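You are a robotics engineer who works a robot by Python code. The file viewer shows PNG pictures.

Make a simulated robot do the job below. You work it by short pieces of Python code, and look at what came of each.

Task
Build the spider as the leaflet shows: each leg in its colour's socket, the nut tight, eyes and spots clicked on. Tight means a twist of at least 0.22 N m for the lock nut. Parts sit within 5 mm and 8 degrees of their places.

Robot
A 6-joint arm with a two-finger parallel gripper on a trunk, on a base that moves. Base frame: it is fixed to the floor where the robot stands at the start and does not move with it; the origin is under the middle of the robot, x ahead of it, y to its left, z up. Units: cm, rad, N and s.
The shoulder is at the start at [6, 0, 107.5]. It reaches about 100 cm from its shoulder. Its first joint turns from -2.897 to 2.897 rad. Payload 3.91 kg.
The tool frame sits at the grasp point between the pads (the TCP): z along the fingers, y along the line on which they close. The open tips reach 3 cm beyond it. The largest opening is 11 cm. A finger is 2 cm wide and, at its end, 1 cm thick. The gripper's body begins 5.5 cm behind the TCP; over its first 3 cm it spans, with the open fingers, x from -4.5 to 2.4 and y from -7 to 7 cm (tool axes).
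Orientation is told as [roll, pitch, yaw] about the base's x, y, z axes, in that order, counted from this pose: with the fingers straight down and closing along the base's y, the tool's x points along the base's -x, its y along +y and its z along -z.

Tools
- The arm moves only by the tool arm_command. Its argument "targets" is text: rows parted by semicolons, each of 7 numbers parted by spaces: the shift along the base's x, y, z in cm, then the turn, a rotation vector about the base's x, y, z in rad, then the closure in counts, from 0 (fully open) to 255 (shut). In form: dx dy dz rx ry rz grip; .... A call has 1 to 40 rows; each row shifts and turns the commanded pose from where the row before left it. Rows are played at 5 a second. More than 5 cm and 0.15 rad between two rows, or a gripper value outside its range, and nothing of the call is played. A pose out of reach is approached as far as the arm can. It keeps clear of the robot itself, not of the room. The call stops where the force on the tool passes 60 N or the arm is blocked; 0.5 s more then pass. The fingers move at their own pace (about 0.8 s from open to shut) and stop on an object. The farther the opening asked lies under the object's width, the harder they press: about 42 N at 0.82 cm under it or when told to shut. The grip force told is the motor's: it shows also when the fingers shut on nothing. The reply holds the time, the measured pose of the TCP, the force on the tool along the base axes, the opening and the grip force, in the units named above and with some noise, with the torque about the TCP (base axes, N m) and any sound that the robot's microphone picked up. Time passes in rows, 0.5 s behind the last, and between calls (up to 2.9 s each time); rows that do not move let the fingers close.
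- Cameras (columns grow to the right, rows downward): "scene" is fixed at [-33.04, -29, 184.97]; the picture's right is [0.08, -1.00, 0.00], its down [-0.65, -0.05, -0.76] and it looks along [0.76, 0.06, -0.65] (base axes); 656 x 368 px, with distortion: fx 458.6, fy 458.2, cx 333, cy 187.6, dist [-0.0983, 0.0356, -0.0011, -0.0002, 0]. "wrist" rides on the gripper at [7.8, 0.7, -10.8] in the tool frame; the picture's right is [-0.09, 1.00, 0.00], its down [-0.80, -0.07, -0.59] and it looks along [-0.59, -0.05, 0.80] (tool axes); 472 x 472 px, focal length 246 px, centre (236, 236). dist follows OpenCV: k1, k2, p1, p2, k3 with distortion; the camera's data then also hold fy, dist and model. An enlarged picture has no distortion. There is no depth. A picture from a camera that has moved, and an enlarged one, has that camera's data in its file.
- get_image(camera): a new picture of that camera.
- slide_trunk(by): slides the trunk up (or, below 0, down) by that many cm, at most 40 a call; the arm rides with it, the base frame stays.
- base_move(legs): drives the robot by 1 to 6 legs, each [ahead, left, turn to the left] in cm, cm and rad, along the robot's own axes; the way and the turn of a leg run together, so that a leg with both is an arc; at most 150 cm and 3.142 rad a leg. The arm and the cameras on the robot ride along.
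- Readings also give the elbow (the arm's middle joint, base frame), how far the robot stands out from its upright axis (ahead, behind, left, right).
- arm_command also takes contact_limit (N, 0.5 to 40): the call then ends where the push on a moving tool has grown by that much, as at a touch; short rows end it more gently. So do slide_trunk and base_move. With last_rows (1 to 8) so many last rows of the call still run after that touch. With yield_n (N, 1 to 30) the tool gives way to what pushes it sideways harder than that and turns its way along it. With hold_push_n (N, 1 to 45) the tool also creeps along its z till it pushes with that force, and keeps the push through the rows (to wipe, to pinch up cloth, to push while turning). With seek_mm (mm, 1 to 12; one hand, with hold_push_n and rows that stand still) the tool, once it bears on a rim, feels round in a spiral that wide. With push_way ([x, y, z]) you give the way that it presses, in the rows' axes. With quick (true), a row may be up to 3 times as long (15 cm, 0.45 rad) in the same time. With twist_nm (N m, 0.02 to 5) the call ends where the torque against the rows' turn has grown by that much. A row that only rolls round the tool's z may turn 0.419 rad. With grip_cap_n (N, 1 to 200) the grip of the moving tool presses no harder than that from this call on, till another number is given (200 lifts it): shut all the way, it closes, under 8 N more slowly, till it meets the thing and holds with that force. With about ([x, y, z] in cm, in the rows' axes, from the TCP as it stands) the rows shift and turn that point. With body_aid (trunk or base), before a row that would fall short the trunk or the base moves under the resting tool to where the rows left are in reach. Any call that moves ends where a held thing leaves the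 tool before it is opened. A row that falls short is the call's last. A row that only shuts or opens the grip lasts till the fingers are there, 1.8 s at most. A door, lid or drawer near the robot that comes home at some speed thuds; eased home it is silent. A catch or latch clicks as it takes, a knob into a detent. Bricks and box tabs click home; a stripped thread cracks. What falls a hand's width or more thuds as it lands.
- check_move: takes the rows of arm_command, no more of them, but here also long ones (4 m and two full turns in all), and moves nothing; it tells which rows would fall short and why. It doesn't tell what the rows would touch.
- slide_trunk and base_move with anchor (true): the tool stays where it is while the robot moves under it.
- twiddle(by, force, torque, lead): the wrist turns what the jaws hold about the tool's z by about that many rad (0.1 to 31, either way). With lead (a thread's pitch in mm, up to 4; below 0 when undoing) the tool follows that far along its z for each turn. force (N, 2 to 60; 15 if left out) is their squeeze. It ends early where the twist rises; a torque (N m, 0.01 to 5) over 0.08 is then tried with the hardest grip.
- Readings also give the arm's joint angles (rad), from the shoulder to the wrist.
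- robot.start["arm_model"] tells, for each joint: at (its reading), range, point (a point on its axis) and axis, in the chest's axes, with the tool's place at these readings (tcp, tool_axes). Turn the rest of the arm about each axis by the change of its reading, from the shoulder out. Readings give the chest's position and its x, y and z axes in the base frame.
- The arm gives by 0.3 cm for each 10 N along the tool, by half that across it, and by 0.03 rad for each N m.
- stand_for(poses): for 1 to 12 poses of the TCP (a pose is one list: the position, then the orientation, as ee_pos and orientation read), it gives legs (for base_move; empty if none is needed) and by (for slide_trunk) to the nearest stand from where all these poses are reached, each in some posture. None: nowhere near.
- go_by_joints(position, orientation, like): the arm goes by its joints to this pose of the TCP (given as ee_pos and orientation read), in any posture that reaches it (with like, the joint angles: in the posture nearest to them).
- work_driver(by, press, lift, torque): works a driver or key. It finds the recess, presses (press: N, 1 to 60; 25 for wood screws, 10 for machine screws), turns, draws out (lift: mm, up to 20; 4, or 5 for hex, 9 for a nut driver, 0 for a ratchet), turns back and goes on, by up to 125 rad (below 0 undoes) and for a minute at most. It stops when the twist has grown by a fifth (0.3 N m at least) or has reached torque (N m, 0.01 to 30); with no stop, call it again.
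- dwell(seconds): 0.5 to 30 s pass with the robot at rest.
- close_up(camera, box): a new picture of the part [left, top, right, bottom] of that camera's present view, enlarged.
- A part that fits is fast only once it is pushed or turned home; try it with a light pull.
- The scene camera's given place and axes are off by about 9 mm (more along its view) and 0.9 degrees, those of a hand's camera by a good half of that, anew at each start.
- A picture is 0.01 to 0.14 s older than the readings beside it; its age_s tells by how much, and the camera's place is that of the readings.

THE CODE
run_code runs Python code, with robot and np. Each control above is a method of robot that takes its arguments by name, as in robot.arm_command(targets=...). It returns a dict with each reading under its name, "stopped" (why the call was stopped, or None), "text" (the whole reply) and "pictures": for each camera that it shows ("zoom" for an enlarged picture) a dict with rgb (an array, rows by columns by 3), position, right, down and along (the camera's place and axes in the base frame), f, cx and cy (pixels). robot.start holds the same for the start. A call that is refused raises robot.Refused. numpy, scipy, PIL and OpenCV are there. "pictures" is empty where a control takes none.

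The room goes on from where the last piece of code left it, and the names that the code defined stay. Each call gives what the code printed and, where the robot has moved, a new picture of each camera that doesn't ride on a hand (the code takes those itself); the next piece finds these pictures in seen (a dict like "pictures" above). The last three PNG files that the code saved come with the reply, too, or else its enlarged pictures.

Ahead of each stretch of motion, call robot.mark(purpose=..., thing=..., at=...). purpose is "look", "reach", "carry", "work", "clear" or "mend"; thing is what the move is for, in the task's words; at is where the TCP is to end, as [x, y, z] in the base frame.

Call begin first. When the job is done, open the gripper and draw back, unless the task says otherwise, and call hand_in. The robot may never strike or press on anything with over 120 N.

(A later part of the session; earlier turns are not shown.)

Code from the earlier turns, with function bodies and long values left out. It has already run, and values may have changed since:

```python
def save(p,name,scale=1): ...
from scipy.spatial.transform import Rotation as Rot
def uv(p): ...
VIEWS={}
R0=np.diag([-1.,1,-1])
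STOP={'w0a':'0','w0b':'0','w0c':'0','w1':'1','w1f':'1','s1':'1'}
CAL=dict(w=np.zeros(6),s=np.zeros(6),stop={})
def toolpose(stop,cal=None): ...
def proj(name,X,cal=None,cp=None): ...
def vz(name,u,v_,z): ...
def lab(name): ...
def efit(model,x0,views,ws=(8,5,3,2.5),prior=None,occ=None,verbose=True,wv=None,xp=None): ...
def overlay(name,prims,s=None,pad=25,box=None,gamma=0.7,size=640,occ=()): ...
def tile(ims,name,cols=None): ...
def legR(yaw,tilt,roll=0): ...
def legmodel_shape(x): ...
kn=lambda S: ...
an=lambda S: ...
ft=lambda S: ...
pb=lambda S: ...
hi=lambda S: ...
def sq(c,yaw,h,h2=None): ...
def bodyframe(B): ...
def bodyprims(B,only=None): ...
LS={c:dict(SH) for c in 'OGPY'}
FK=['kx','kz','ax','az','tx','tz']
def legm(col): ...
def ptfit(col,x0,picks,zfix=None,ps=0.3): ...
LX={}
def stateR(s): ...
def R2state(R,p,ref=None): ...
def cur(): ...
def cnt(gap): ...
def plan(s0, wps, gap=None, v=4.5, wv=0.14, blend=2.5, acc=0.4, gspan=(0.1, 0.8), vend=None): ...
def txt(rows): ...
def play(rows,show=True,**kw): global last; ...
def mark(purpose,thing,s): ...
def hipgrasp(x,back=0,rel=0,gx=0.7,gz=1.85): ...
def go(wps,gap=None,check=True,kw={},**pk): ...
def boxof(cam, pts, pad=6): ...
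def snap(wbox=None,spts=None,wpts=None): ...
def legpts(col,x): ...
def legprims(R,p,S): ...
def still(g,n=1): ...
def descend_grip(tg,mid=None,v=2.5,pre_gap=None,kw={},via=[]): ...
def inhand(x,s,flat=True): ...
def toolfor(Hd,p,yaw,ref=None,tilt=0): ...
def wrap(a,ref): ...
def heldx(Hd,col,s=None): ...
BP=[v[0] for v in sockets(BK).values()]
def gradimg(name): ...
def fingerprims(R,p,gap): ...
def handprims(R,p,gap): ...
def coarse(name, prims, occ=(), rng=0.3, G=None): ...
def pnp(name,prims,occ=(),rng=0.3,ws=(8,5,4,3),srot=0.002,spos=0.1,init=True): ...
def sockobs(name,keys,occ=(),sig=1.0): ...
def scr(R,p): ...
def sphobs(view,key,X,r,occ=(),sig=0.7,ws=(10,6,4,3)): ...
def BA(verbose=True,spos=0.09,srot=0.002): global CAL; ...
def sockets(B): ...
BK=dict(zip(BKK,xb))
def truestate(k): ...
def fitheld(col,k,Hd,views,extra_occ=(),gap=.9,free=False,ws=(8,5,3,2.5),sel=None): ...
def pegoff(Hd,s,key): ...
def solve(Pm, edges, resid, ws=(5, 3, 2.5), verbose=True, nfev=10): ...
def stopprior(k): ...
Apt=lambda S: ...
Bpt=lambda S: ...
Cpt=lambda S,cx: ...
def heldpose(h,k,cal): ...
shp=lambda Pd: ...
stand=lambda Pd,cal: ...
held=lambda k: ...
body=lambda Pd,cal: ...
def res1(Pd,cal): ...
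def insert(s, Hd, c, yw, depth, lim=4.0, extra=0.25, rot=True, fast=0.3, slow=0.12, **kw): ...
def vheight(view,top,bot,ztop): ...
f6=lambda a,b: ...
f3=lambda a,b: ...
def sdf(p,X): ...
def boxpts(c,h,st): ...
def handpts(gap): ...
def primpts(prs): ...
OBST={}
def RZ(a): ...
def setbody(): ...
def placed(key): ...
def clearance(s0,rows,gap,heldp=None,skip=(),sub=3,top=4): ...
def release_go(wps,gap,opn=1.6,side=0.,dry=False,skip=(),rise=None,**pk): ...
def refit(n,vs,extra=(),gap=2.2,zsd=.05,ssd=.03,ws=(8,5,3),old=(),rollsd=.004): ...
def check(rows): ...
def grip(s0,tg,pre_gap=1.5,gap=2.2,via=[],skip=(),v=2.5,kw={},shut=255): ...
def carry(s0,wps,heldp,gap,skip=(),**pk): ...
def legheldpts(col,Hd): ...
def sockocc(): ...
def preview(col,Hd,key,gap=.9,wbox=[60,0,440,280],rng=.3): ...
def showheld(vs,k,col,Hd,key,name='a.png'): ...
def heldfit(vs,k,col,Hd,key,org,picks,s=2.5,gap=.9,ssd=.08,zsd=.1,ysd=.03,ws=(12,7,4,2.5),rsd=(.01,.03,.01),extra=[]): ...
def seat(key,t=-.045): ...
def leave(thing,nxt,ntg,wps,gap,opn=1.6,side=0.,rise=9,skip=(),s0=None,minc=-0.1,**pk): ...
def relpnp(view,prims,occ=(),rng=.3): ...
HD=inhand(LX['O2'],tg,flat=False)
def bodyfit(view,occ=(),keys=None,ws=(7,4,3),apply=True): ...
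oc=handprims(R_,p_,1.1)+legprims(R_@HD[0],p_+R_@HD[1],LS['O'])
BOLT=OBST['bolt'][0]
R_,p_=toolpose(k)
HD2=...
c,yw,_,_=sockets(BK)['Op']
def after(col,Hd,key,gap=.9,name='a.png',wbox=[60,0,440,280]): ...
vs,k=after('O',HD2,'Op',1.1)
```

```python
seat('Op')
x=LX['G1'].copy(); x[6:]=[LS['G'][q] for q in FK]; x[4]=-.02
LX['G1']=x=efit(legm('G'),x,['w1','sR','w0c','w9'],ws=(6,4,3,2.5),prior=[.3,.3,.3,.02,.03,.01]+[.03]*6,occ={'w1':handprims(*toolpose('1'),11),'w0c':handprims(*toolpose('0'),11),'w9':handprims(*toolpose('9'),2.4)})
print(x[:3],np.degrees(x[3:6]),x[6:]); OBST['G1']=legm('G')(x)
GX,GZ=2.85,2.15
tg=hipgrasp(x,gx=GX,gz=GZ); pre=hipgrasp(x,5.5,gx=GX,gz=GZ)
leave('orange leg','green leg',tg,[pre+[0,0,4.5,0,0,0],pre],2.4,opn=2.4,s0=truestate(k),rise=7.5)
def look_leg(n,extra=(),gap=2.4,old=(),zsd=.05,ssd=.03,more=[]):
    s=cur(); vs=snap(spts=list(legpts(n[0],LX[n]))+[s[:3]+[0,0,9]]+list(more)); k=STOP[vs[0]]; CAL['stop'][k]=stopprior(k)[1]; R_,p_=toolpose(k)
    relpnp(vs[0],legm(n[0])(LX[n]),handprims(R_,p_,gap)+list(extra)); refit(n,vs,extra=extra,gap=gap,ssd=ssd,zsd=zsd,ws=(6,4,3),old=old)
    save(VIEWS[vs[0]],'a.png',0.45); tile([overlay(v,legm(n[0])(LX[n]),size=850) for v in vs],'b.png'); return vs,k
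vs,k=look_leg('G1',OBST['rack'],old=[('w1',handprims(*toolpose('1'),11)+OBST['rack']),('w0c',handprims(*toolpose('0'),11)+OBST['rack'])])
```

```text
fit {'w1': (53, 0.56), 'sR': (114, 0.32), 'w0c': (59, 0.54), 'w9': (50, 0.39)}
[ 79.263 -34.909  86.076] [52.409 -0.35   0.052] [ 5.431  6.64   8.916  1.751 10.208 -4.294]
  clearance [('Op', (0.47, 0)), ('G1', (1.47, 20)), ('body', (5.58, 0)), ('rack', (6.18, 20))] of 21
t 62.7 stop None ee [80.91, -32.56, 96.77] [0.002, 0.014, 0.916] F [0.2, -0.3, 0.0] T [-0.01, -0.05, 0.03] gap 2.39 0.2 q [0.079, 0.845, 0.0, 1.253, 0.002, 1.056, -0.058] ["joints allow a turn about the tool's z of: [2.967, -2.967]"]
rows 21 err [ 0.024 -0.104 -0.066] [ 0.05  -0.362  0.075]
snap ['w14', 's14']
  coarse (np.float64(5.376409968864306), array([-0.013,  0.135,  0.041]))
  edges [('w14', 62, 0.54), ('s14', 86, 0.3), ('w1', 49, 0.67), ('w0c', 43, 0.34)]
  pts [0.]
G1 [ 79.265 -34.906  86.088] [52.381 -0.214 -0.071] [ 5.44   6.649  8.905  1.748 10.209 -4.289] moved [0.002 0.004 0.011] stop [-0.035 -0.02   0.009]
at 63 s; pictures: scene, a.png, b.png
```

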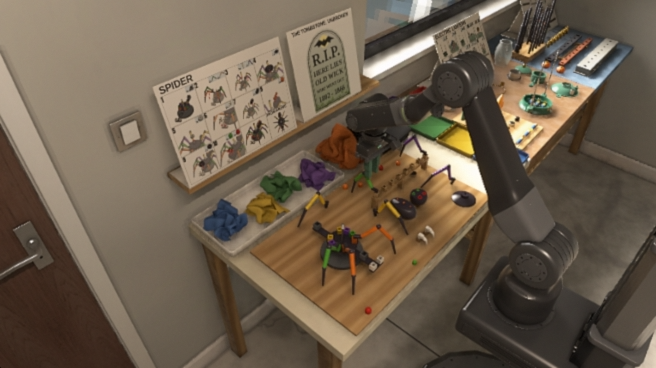

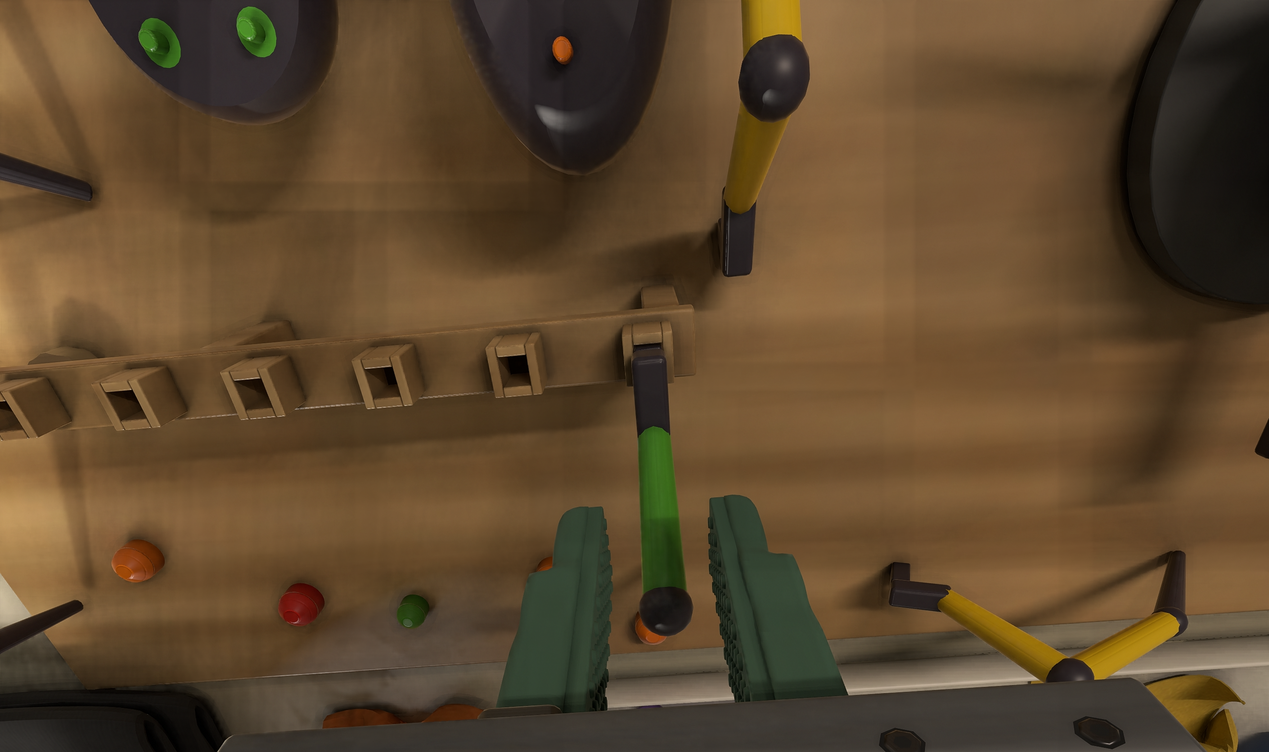

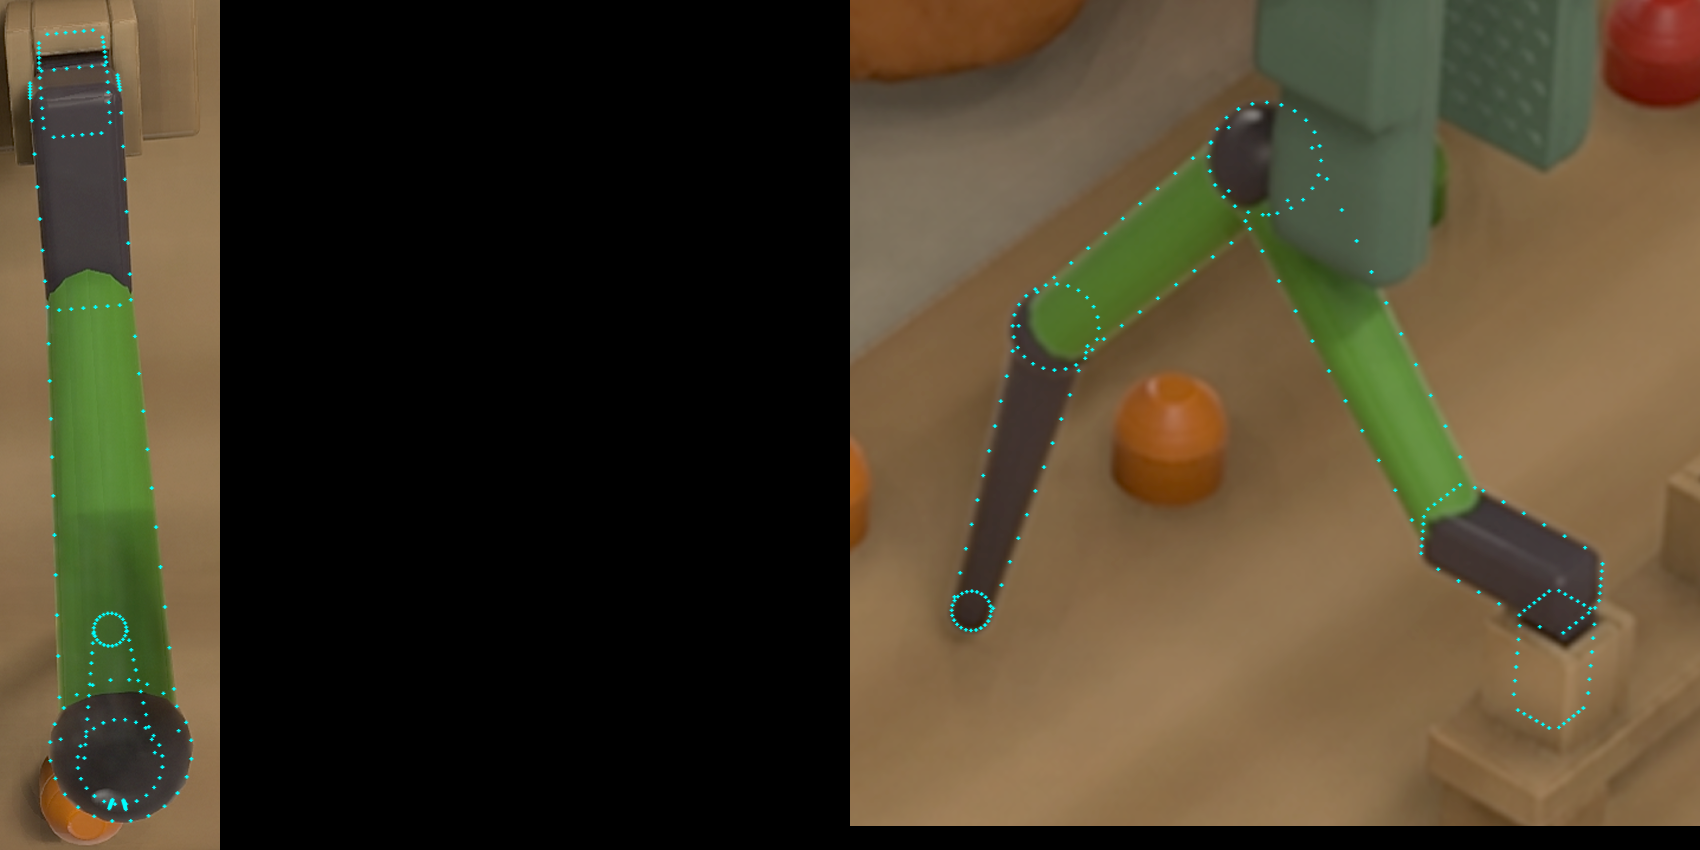

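```python
def preview(col,Hd,key,gap=1.,wbox=[20,0,450,280],rng=.2):
    global BOLT
    s=cur(); vs=snap(wbox=wbox,spts=list(legpts(col,heldx(Hd,col,s)))+BP+[s[:3]+[0,0,9]]); k=STOP[vs[0]]; CAL['stop'][k]=stopprior(k)[1]; R_,p_=toolpose(k)
    oc=handprims(R_,p_,gap)+legprims(R_@Hd[0],p_+R_@Hd[1],LS[col]); bodyfit(vs[1],oc); BOLT=OBST['bolt'][0]
    pnp(vs[0],bodyprims(BK,[q for q in sockets(BK) if q not in OBST]),oc+sockocc(),rng=rng); pegoff(Hd,truestate(k),key)
    return vs,k
x=LX['G1']; tg=hipgrasp(x,gx=GX,gz=GZ); r=grip(truestate(k),tg,pre_gap=1.7,gap=2.4); assert .9<r['finger_gap']<1.3
HD=inhand(x,tg); del OBST['G1']
c,yw,_,_=sockets(BK)['Gp']; tgt=toolfor(HD,c+[0,0,.8],yw)
mark('carry','green leg',toolfor(HD,c-[0,0,1.6],yw))
r=play([[0,0,d,0,0,0,255] for d in (.3,.5,.5,.5,.5)],contact_limit=8); assert not r['stopped']
s1=tg+[0,0,2.3,0,0,0]; up=tg+[0,0,10,0,0,0]; ov=tgt+[0,0,6,0.05,0,0]; mid=(up+ov)/2; mid[2]=102.5
hp=legheldpts('G',HD); o=clearance(s1,plan(s1,[up,mid,ov,tgt],blend=[4,8,3],vend=.25),1.1,hp,top=6); assert o[0][1][0]>.3
carry(s1,[up,mid,ov,tgt],hp,1.1,blend=[4,8,3],vend=.25)
vs,k=preview('G',HD,'Gp',gap=1.1); showheld(vs,k,'G',HD,'Gp')
```

```text
clearance [('G1', (0.61, 2)), ('rack', (1.31, 4)), ('Y2', (5.76, 4)), ('abd', (6.68, 4))] of 5
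t 65.1 stop None ee [81.15, -32.63, 91.14] [0.0, 0.002, 0.913] F [-2.2, -1.2, 0.0] T [0.07, 0.07, -0.02] gap 1.0 41.9 q [0.079, 0.925, 0.0, 1.286, -0.002, 0.932, -0.054] ['mean force: [-1.01, 0.18, 0.64]', "joints allow a turn about the tool's z of: [2.967, -2.967]"]
t 66.5 stop None ee [81.23, -32.5, 93.57] [-0.001, 0.002, 0.913] F [0.7, 0.7, -0.1] T [-0.03, -0.01, 0.01] gap 1.0 41.4 q [0.079, 0.888, 0.0, 1.276, -0.003, 0.977, -0.054] ["joints allow a turn about the tool's z of: [2.967, -2.967]"]
  clearance [('body', (0.8, 17)), ('Op', (1.11, 17)), ('rack', (1.3, 0)), ('bolt', (2.8, 16)), ('Y2', (2.82, 12)), ('board', (3.45, 17))] of 18
  clearance [('body', (0.8, 17)), ('Op', (1.11, 17)), ('rack', (1.3, 0)), ('bolt', (2.8, 16))] of 18
t 70.6 stop None ee [61.96, -30.17, 94.04] [-0.002, -0.01, -0.924] F [-0.1, 0.6, -0.2] T [0.01, 0.0, -0.02] gap 1.0 42.0 q [-0.262, 0.721, 0.0, 1.614, -0.007, 0.813, 2.128] ["joints allow a turn about the tool's z of: [0.873, -5.061]"]
snap ['w15', 's15']
  fit {'s15': (338, 0.16)}
  body shift s15 [-0.012 -0.001] 0.02300732551331499
  pnp w15 n 312 med 0.43 rot [-1.143  1.278 -0.522] pos [-0.17   0.081  0.047]
  peg in socket frame [-0.104 -0.129  0.746] angles zyx [ 0.264 -0.536 -0.253]
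box [1181, 718, 1461, 1168] s 2.5
at 71 s; pictures: scene, a.png
```

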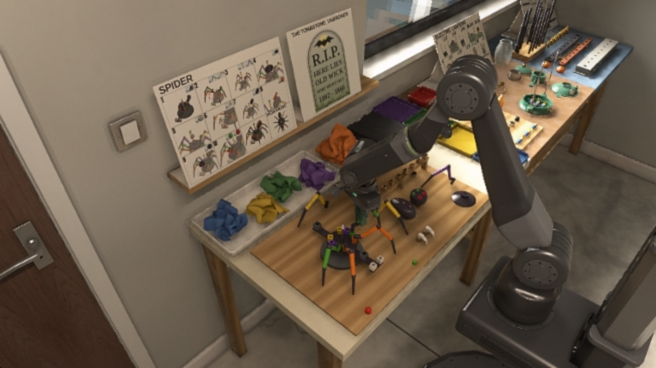

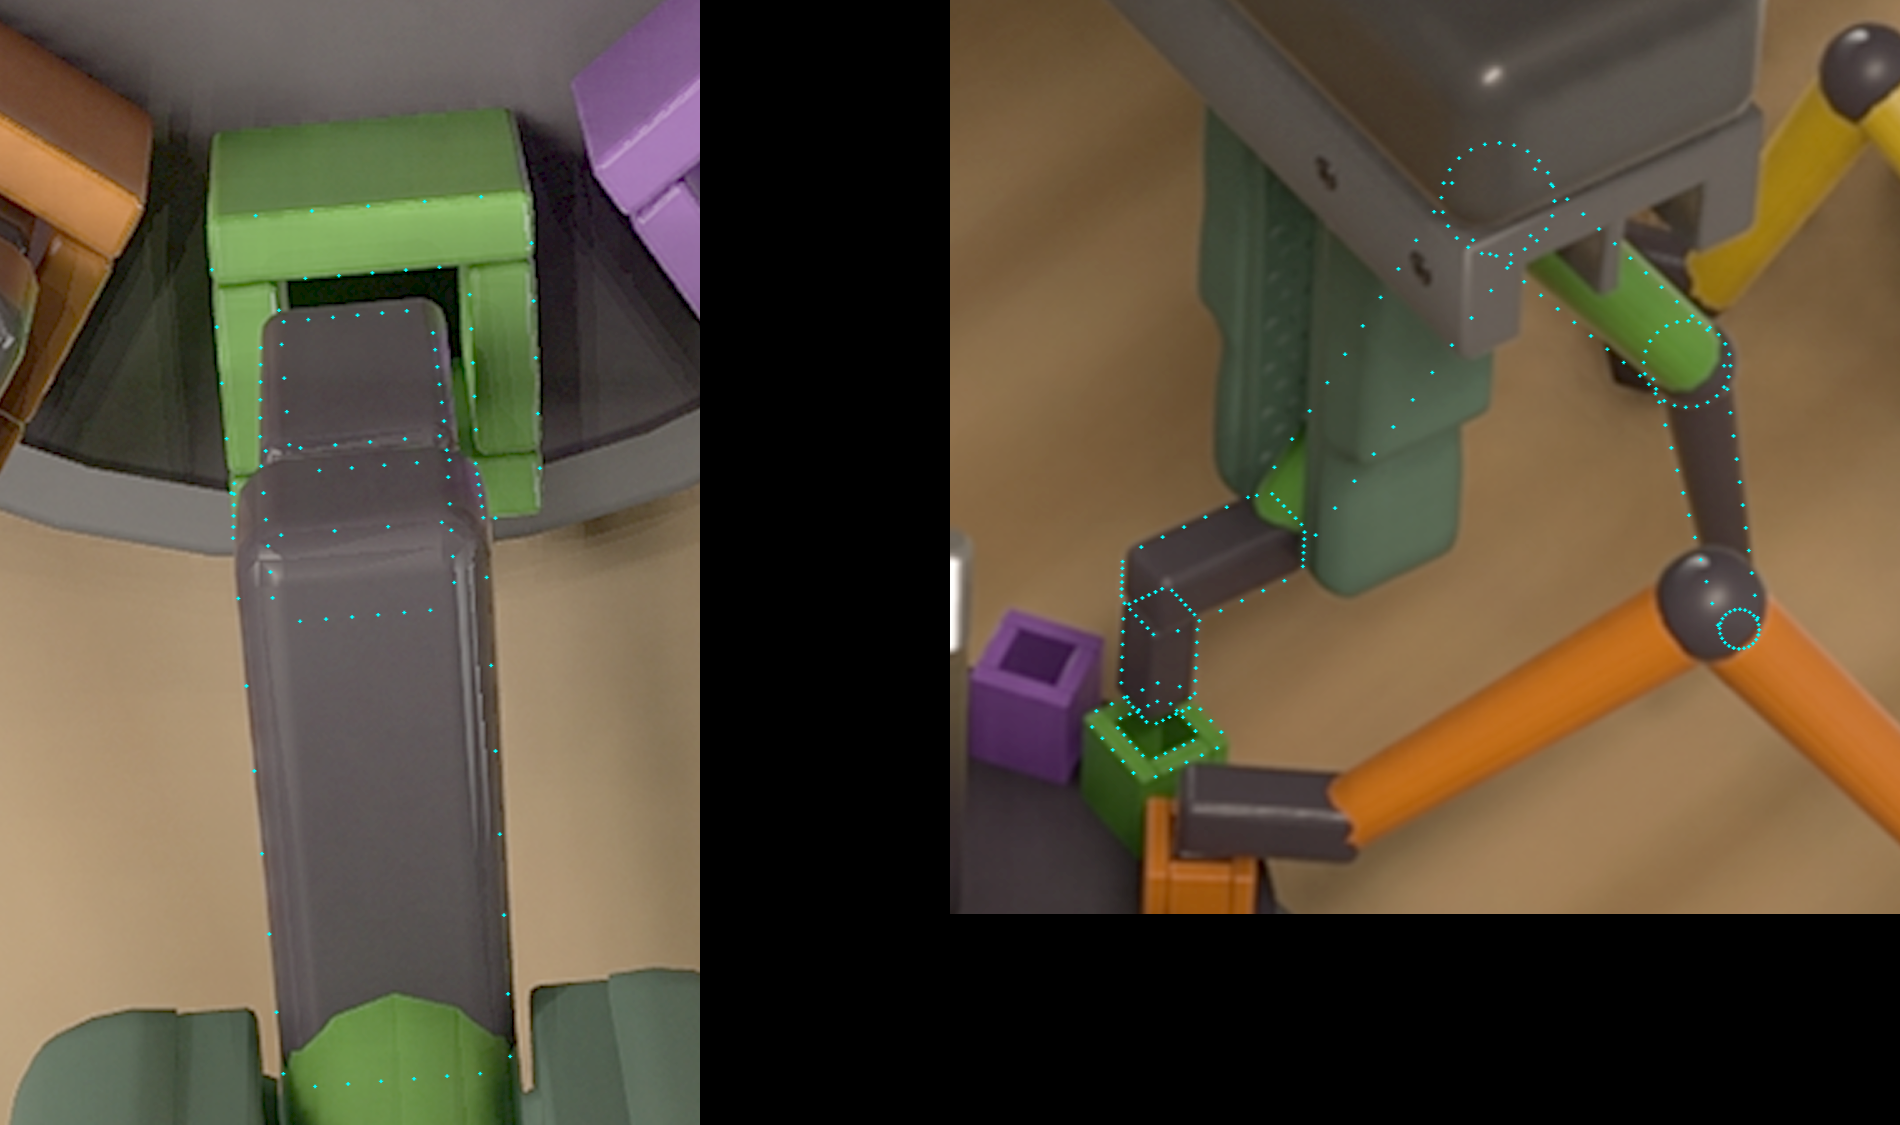

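```python
HD2=heldfit(vs,k,'G',HD,'Gp',(1181,718),dict(A=(353,303),B=(362,455),C=(396,994)),gap=1.0,ssd=.15,rsd=(.01,.05,.015),ws=(6,4,2.5))
showheld(vs,k,'G',HD2,'Gp')
```

```text
edges [('s15', 56, 0.56)]
  pts [ 0.  -0.4  1.2 -0.  -1.3  0.4  2.7]
  h [2.932 0.032 5.095] [-0.356  3.008 -0.01 ] sd [0.01  0.007 0.023] [0.341 0.297 0.278] shape [ 5.374  6.734  9.055  1.889 10.504 -4.237] [0.042 0.044 0.191 0.143 0.248 0.062]
  peg in socket frame [-0.186 -0.097  0.801] angles zyx [-0.105  2.471 -0.259]
box [1183, 711, 1463, 1161] s 2.5
at 71 s; pictures: a.png
```

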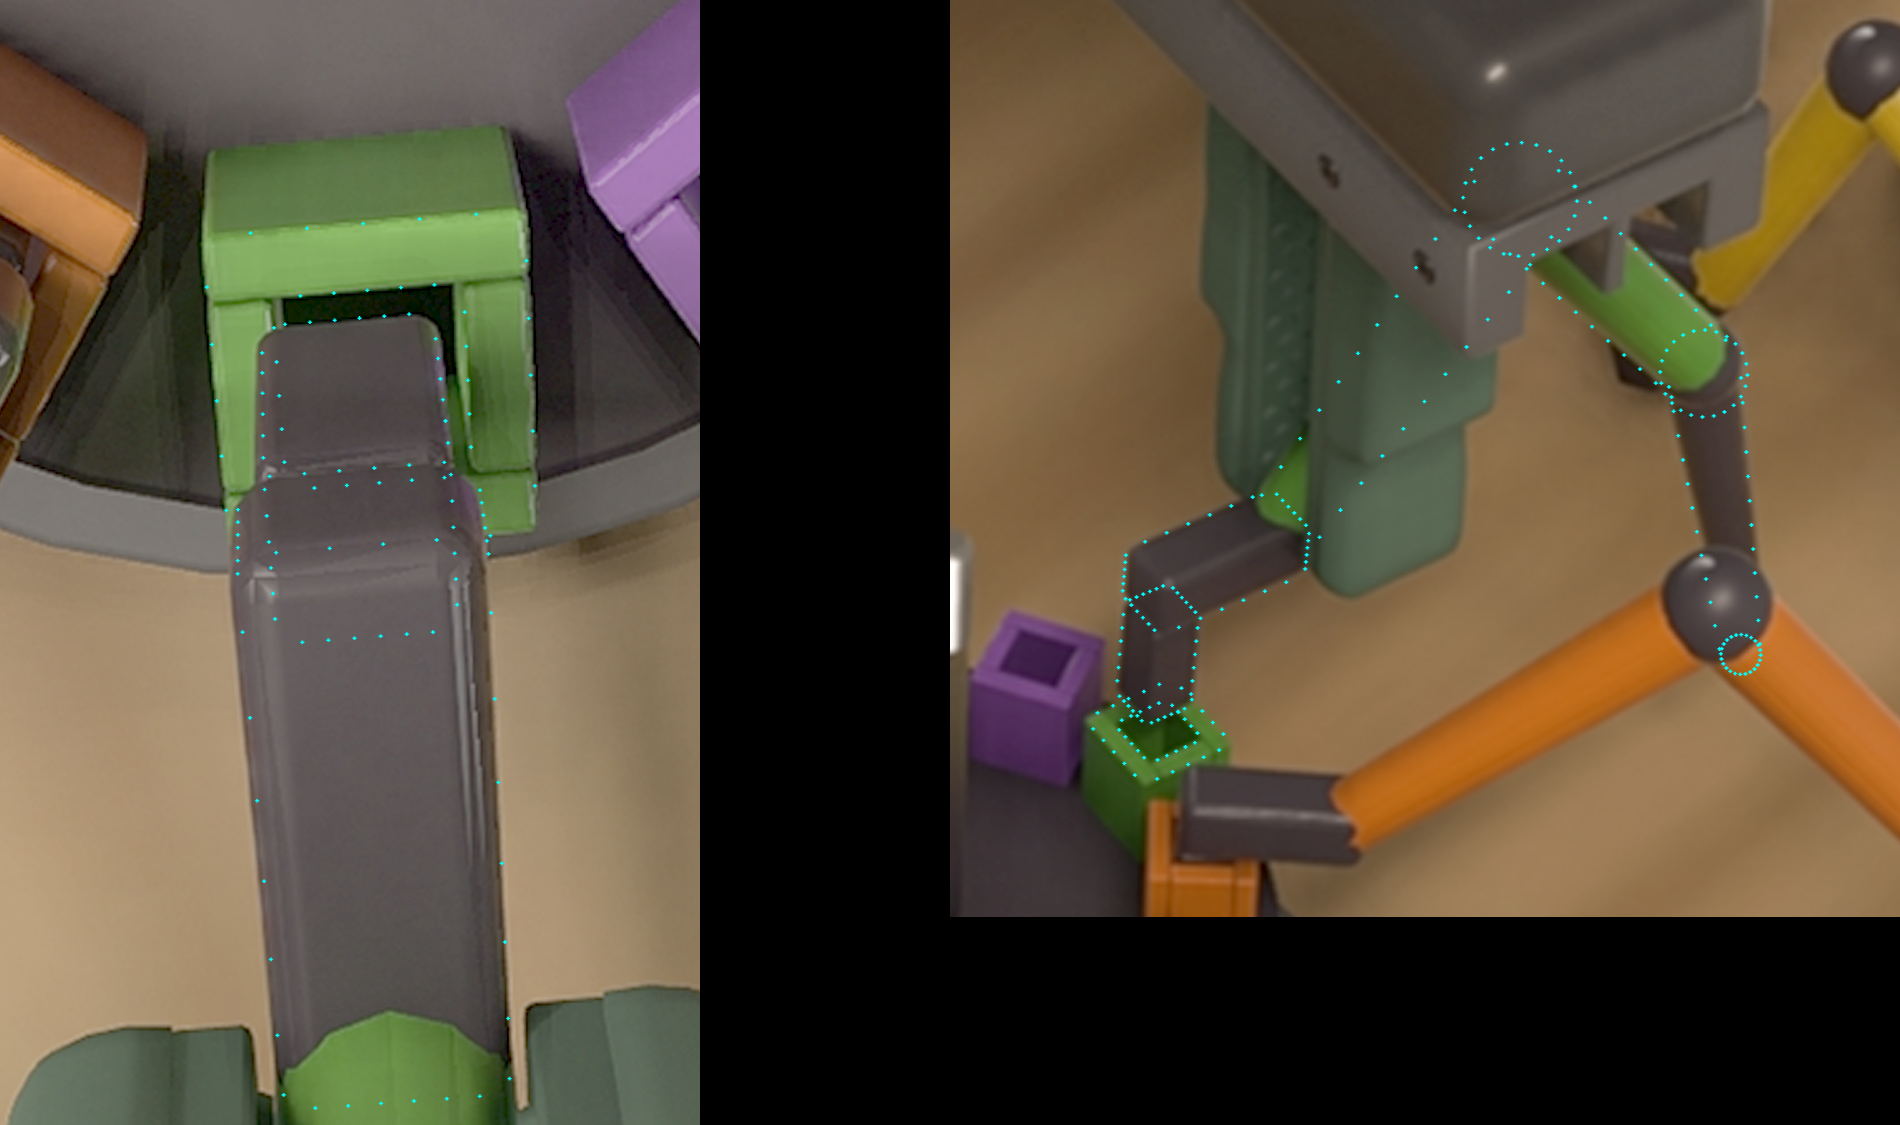

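```python
LS['G'].update(kx=5.37,kz=6.68,ax=8.89,az=1.76,tx=10.25,tz=-4.29)
HD2=heldfit(vs,k,'G',HD,'Gp',(1181,718),dict(A=(353,303),C=(396,994)),gap=1.0,ssd=.08,rsd=(.01,.03,.015),ws=(5,3,2.5))
showheld(vs,k,'G',HD2,'Gp')
```

```text
edges [('s15', 55, 0.53)]
  pts [ 0.  -0.4  1.3 -0.3 -0.5]
  h [2.929 0.03  5.086] [-0.642  1.014 -0.092] sd [0.01  0.007 0.023] [0.351 0.45  0.387] shape [ 5.377  6.682  8.986  1.803 10.331 -4.272] [0.007 0.002 0.096 0.043 0.081 0.018]
  peg in socket frame [-0.183 -0.1    0.81 ] angles zyx [-0.382  0.475 -0.339]
box [1183, 712, 1463, 1162] s 2.5
at 71 s; pictures: a.png
```

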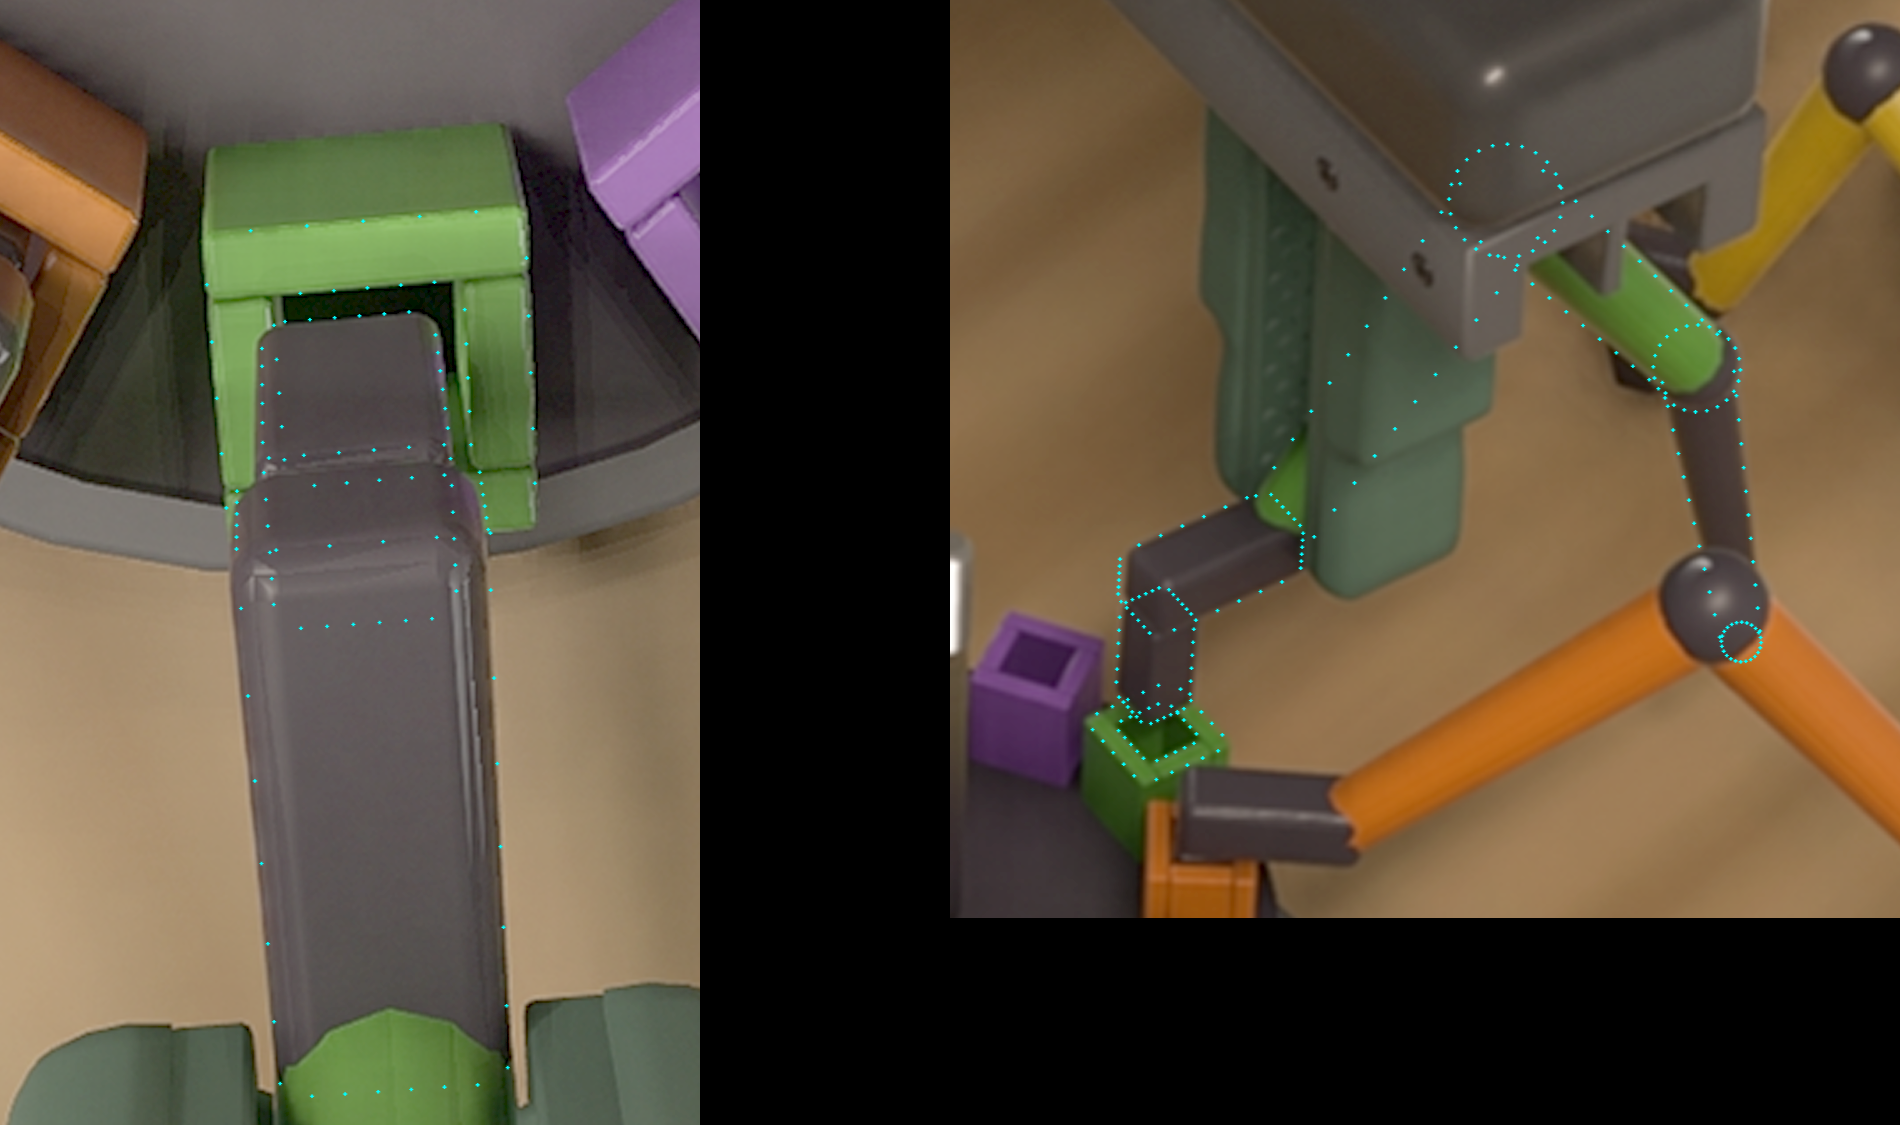

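```python
HD2=(R0@Rot.from_euler('ZYX',np.radians([-.3,2.3,0.2])).as_matrix(),np.array([2.925,.03,5.09])); pegoff(HD2,truestate(k),'Gp')
c,yw,_,_=sockets(BK)['Gp']
r=insert(truestate(k),HD2,c,yw,1.6,lim=4,extra=.2)
vs,k=after('G',HD2,'Gp',1.0)
```

```text
peg in socket frame [-0.179 -0.099  0.806] angles zyx [-0.046  1.762 -0.05 ]
  insert d [0.09  0.042 0.086] rot [-1.381 -1.097  0.045] h 0.81 rows 17
t 72.8 stop stopped in row 9: the force on the tool changed by as much as was asked; the commanded pose now lies on the row's line, as far along as the tool got ee [62.08, -30.02, 93.04] [-0.008, -0.033, -0.923] F [-1.6, -0.5, -0.3] T [-0.02, 0.04, 0.04] gap 1.0 42.1 q [-0.267, 0.745, 0.0, 1.609, -0.037, 0.81, 2.154] ["joints allow a turn about the tool's z of: [0.873, -5.061]", "stopped in row 9: the force on the tool changed by as much as was asked; the commanded pose now lies on the row's line, as far along as the tool got"]
  went 0.9722518839763552 of 2.4056334433438935
snap ['w16', 's16']
  fit {'s16': (310, 0.17)}
  body shift s16 [0.002 0.   ] 0.000772955539207331
  pnp w16 n 241 med 0.4 rot [-0.125 -0.121 -0.895] pos [-0.064  0.068 -0.011]
  peg in socket frame [ 0.032  0.059 -0.231] angles zyx [-0.058  0.268 -0.296]
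at 73 s; pictures: scene, a.png
```

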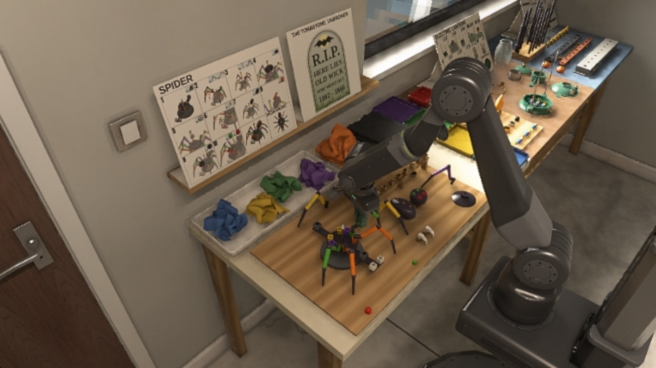

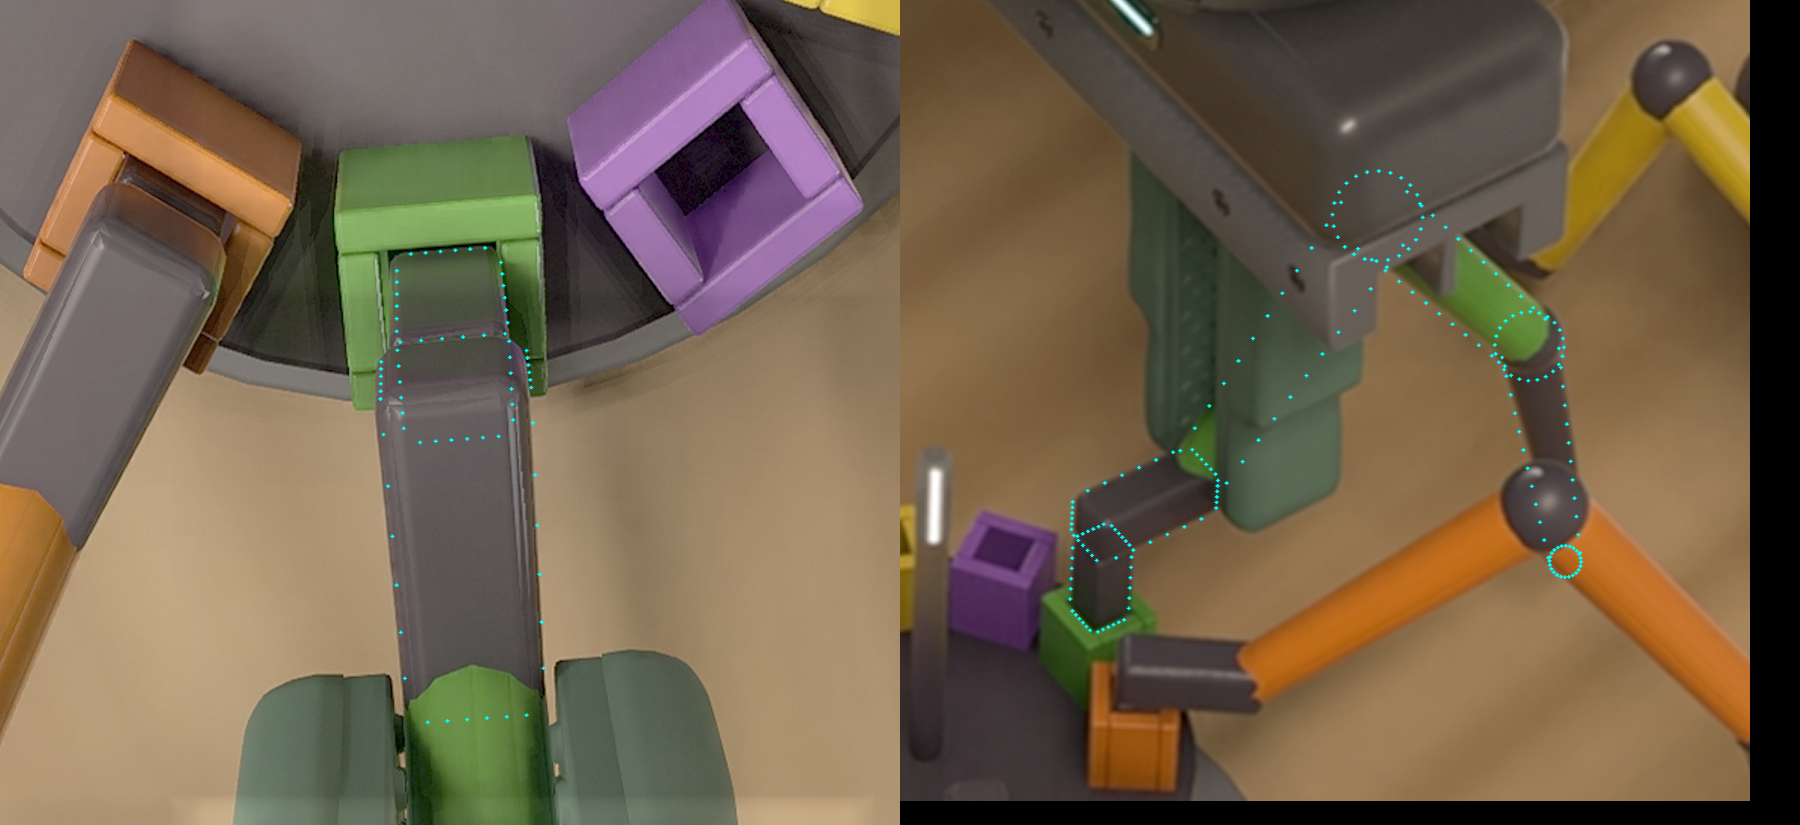

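```python
r=insert(truestate(k),HD2,c,yw,1.6,lim=6,extra=.25,rot=False)
vs,k=after('G',HD2,'Gp',1.0)
```

```text
insert d [-0.069 -0.01   0.   ] rot [0. 0. 0.] h -0.23 rows 13
t 76.1 stop stopped in row 14: the force on the tool changed by as much as was asked; the commanded pose now lies on the row's line, as far along as the tool got ee [62.09, -30.16, 91.67] [-0.008, -0.033, -0.923] F [-1.1, 0.1, -0.2] T [-0.03, 0.02, 0.04] gap 1.0 42.4 q [-0.267, 0.773, 0.0, 1.616, -0.038, 0.777, 2.155] ["joints allow a turn about the tool's z of: [0.873, -5.061]", "stopped in row 14: the force on the tool changed by as much as was asked; the commanded pose now lies on the row's line, as far along as the tool got"]
  went 1.3282817706411407 of 1.3687140449614135
snap ['w17', 's17']
  fit {'s17': (310, 0.18)}
  body shift s17 [ 0.005 -0.   ] -0.005534303989222584
  pnp w17 n 212 med 0.38 rot [-1.7    0.863 -0.508] pos [-0.103  0.102 -0.163]
  peg in socket frame [ 0.063  0.062 -1.658] angles zyx [-0.077  0.144 -0.256]
at 76 s; pictures: scene, a.png
```

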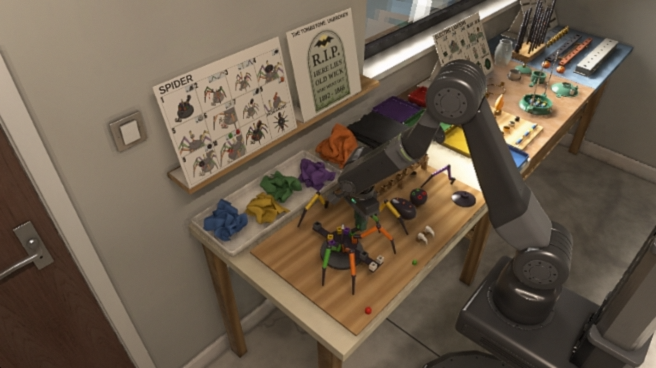

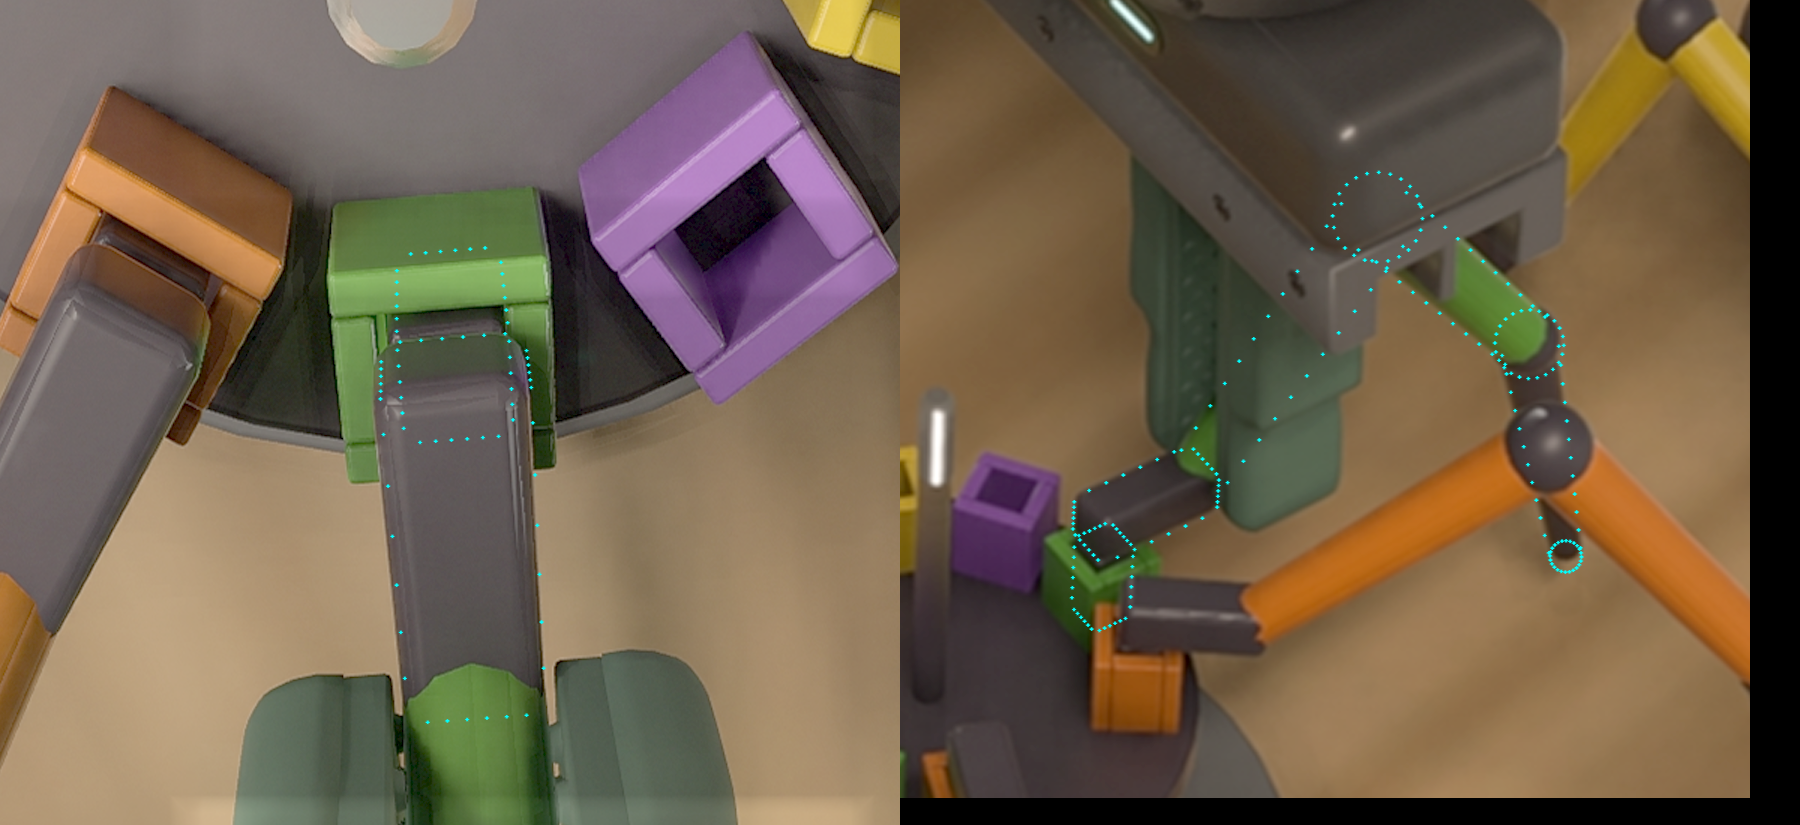

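```python
HD3=heldfit(vs,k,'G',HD2,'Gp',(0,0),{},gap=1.0,ssd=.2,rsd=(.003,.002,.003),ws=(8,5,3)); seat('Gp')
def rotshape(col,deg):
    a=np.radians(deg)
    for p_,q_ in(('kx','kz'),('ax','az'),('tx','tz')): x_,z_=LS[col][p_],LS[col][q_]; LS[col][p_],LS[col][q_]=x_*np.cos(a)-z_*np.sin(a),x_*np.sin(a)+z_*np.cos(a)
LS['P'].update(kx=5.25,kz=6.8,ax=8.83,az=2.0,tx=10.35,tz=-3.95); print([round(LS['G'][q],2) for q in FK])
x=LX['P2'].copy(); x[6:]=[LS['P'][q] for q in FK]; x[4]-=.015
LX['P2']=x=efit(legm('P'),x,['s1'],ws=(6,4,3,2.5),prior=[1,1,.01,.2,.02,.003]+[.1]*6); print('P2',x[:3],np.degrees(x[3:6]),x[6:],'foot',x[:3]+legR(*x[3:6])@[x[10],0,x[11]]); OBST['P2']=legm('P')(x)
x=ptfit('P',[101.5,-51.9,86.05,np.radians(52.8),-.03,0],[('sP',kn,444.5,54.5),('sP',an,386,102.5),('sP',ft,360.5,172),('sP',hi,460+455/8,115+265/8)],ps=.02); 
x0=np.array([*vz('sP',*proj('sP',x[:3]),86.07),np.radians(52.8),-.03,0]+[LS['P'][q] for q in FK])
LX['P1']=x=efit(legm('P'),x0,['sP'],ws=(8,5,3,2.5),prior=[1,1,.02,.02,.01,.003]+[.05]*6,occ={'sP':OBST['rack']}); print('P1',x[:3],uv(x),np.degrees(x[3:6]),x[6:]); OBST['P1']=legm('P')(x)
tile([overlay('sP',legm('P')(x),size=700)],'a.png')
s0=truestate(k)
for nm,tgx in (('P1',hipgrasp(LX['P1'],gx=GX,gz=GZ)),('P2',hipgrasp(LX['P2'],gx=GX,gz=GZ)),('Y1',hipgrasp(LX['Y1'],gx=GX,gz=GZ)),('Y2-',hipgrasp(LX['Y2'],gx=GX,gz=GZ)),('Y2+',hipgrasp(LX['Y2'],gx=GX,gz=GZ)+[0,0,0,2*np.pi,0,0])):
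    bk=tgx.copy(); bk[:3]-=stateR(tgx)[:,2]*6
    rows=plan(s0,[s0+[0,0,12,0,0,0],bk+[0,0,6,0,0,0],bk,tgx],v=13,wv=.4,acc=1); print(nm,len(rows),robot.check_move(targets=txt(rows))['text']); clearance(bk,plan(bk,[tgx]),2.4)
```

```text
edges [('s17', 52, 0.19)]
  pts [0.]
  h [2.884 0.039 5.026] [-0.234  2.28   0.225] sd [0.028 0.028 0.043] [0.165 0.113 0.169] shape [ 5.386  6.706  8.871  1.861 10.278 -4.036] [ 0.009  0.024 -0.115  0.058 -0.053  0.236]
  peg in socket frame [ 0.101  0.072 -1.593] angles zyx [-0.011  0.124 -0.233]
[np.float64(5.39), np.float64(6.71), np.float64(8.87), np.float64(1.86), np.float64(10.28), np.float64(-4.04)]
  fit {'s1': (128, 0.12)}
P2 [ 93.695 -61.536  81.009] [104.714  21.616  -0.007] [ 5.259  6.786  8.86   1.983 10.368 -3.952] foot [ 90.878 -50.805  81.154]
  fit {'sP': (101, 0.2)}
P1 [101.568 -52.118  86.069] [69.397 25.144] [52.764 -1.998 -0.021] [ 5.269  6.774  8.843  2.097 10.344 -3.951]
P1 7 every row is in reach
  clearance [('P1', (0.63, 1)), ('rack', (1.07, 2)), ('board', (7.2, 2)), ('P2', (10.07, 2))] of 3
P2 9 every row is in reach
  clearance [('P2', (0.63, 1)), ('board', (2.81, 2)), ('cap', (3.19, 2)), ('P1', (7.55, 2))] of 3
Y1 11 every row is in reach
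  clearance [('Y1', (0.63, 1)), ('board', (2.9, 2)), ('body', (8.62, 2)), ('rack', (9.25, 2))] of 3
Y2- 5 would fall short: row 4, 5 (row 4: joint 6 at its end (1 is at the shoulder); short by 1.2 cm and 0.122 rad; no clear posture reaches the last pose from here; it does with the base 0.0 cm ahead and 10.0 to the left; it does with the tool turned by [0.157, 0.192, -0.087] rad about the base axes; with body_aid the robot looks for a place from which the rows are in reach)
  clearance [('abd', (0.12, 2)), ('Y2', (0.65, 2)), ('rack', (1.39, 2)), ('board', (2.91, 2))] of 3
Y2+ 14 would fall short: row 14 (row 14: joint 6 at its end (1 is at the shoulder); short by 9.7 cm and 0.14 rad; no clear posture reaches the last pose from here; it does with the base 0.0 cm ahead and 10.0 to the left; it does with the tool turned by [0.157, 0.192, -0.087] rad about the base axes; with body_aid the robot looks for a place from which the rows are in reach)
  clearance [('abd', (0.12, 2)), ('Y2', (0.65, 2)), ('rack', (1.39, 2)), ('board', (2.91, 2))] of 3
at 76 s; pictures: scene, a.png
```

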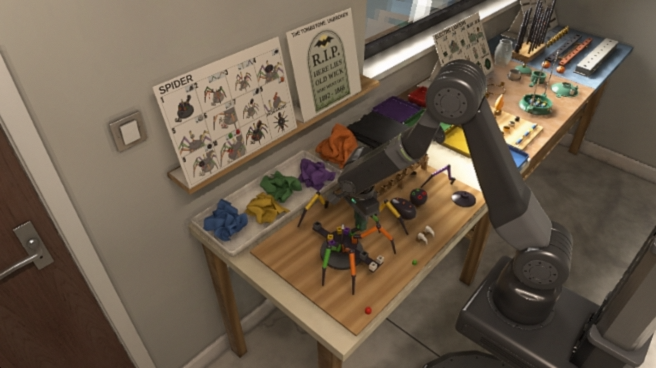

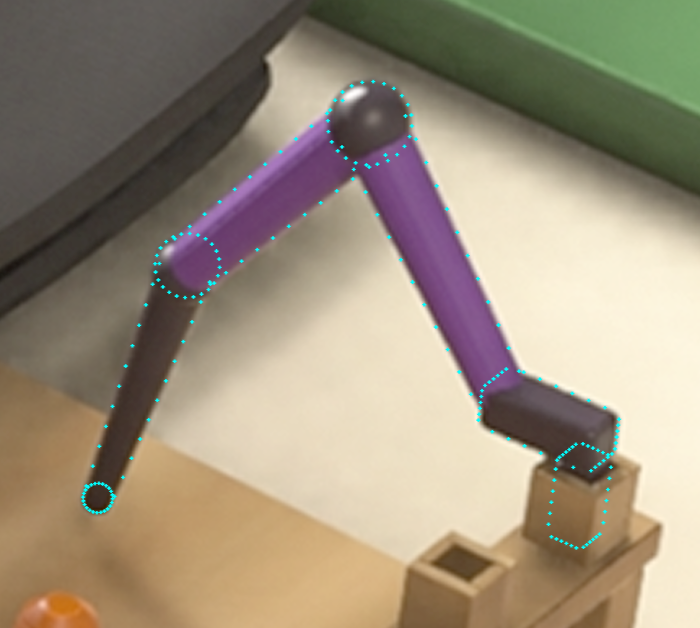

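```python
tg=hipgrasp(LX['P1'],gx=GX,gz=GZ); pre=hipgrasp(LX['P1'],5.5,gx=GX,gz=GZ)
leave('green leg','purple leg',tg,[pre+[0,0,4.5,0,0,0],pre],2.4,opn=1.7,s0=truestate(k),rise=9)
vs,k=look_leg('P1',OBST['rack'],old=[('sP',OBST['rack'])],zsd=.03)
```

```text
clearance [('Gp', (0.22, 0)), ('P1', (1.11, 17)), ('Op', (1.16, 0)), ('body', (1.6, 0))] of 18
t 81.6 stop None ee [103.65, -49.39, 96.66] [0.003, 0.037, 0.922] F [-0.2, 0.1, -0.3] T [0.0, -0.02, -0.03] gap 2.41 0.0 q [0.506, 1.082, 0.0, 0.773, -0.014, 1.319, -0.487] ["joints allow a turn about the tool's z of: [3.491, -2.443]"]
rows 18 err [ 0.035  0.097 -0.034] [ 0.07  -0.009  0.261]
snap ['w18', 's18']
  coarse (np.float64(5.563440123078819), array([-0.076,  0.216,  0.047]))
  edges [('w18', 61, 0.47), ('s18', 93, 0.23), ('sP', 101, 0.22)]
  pts [0.]
P1 [101.499 -52.105  86.109] [52.549 -1.923  0.041] [ 5.285  6.777  8.848  2.101 10.348 -3.956] moved [-0.069  0.013  0.04 ] stop [ 0.117 -0.103 -0.033]
at 82 s; pictures: scene, a.png, b.png
```

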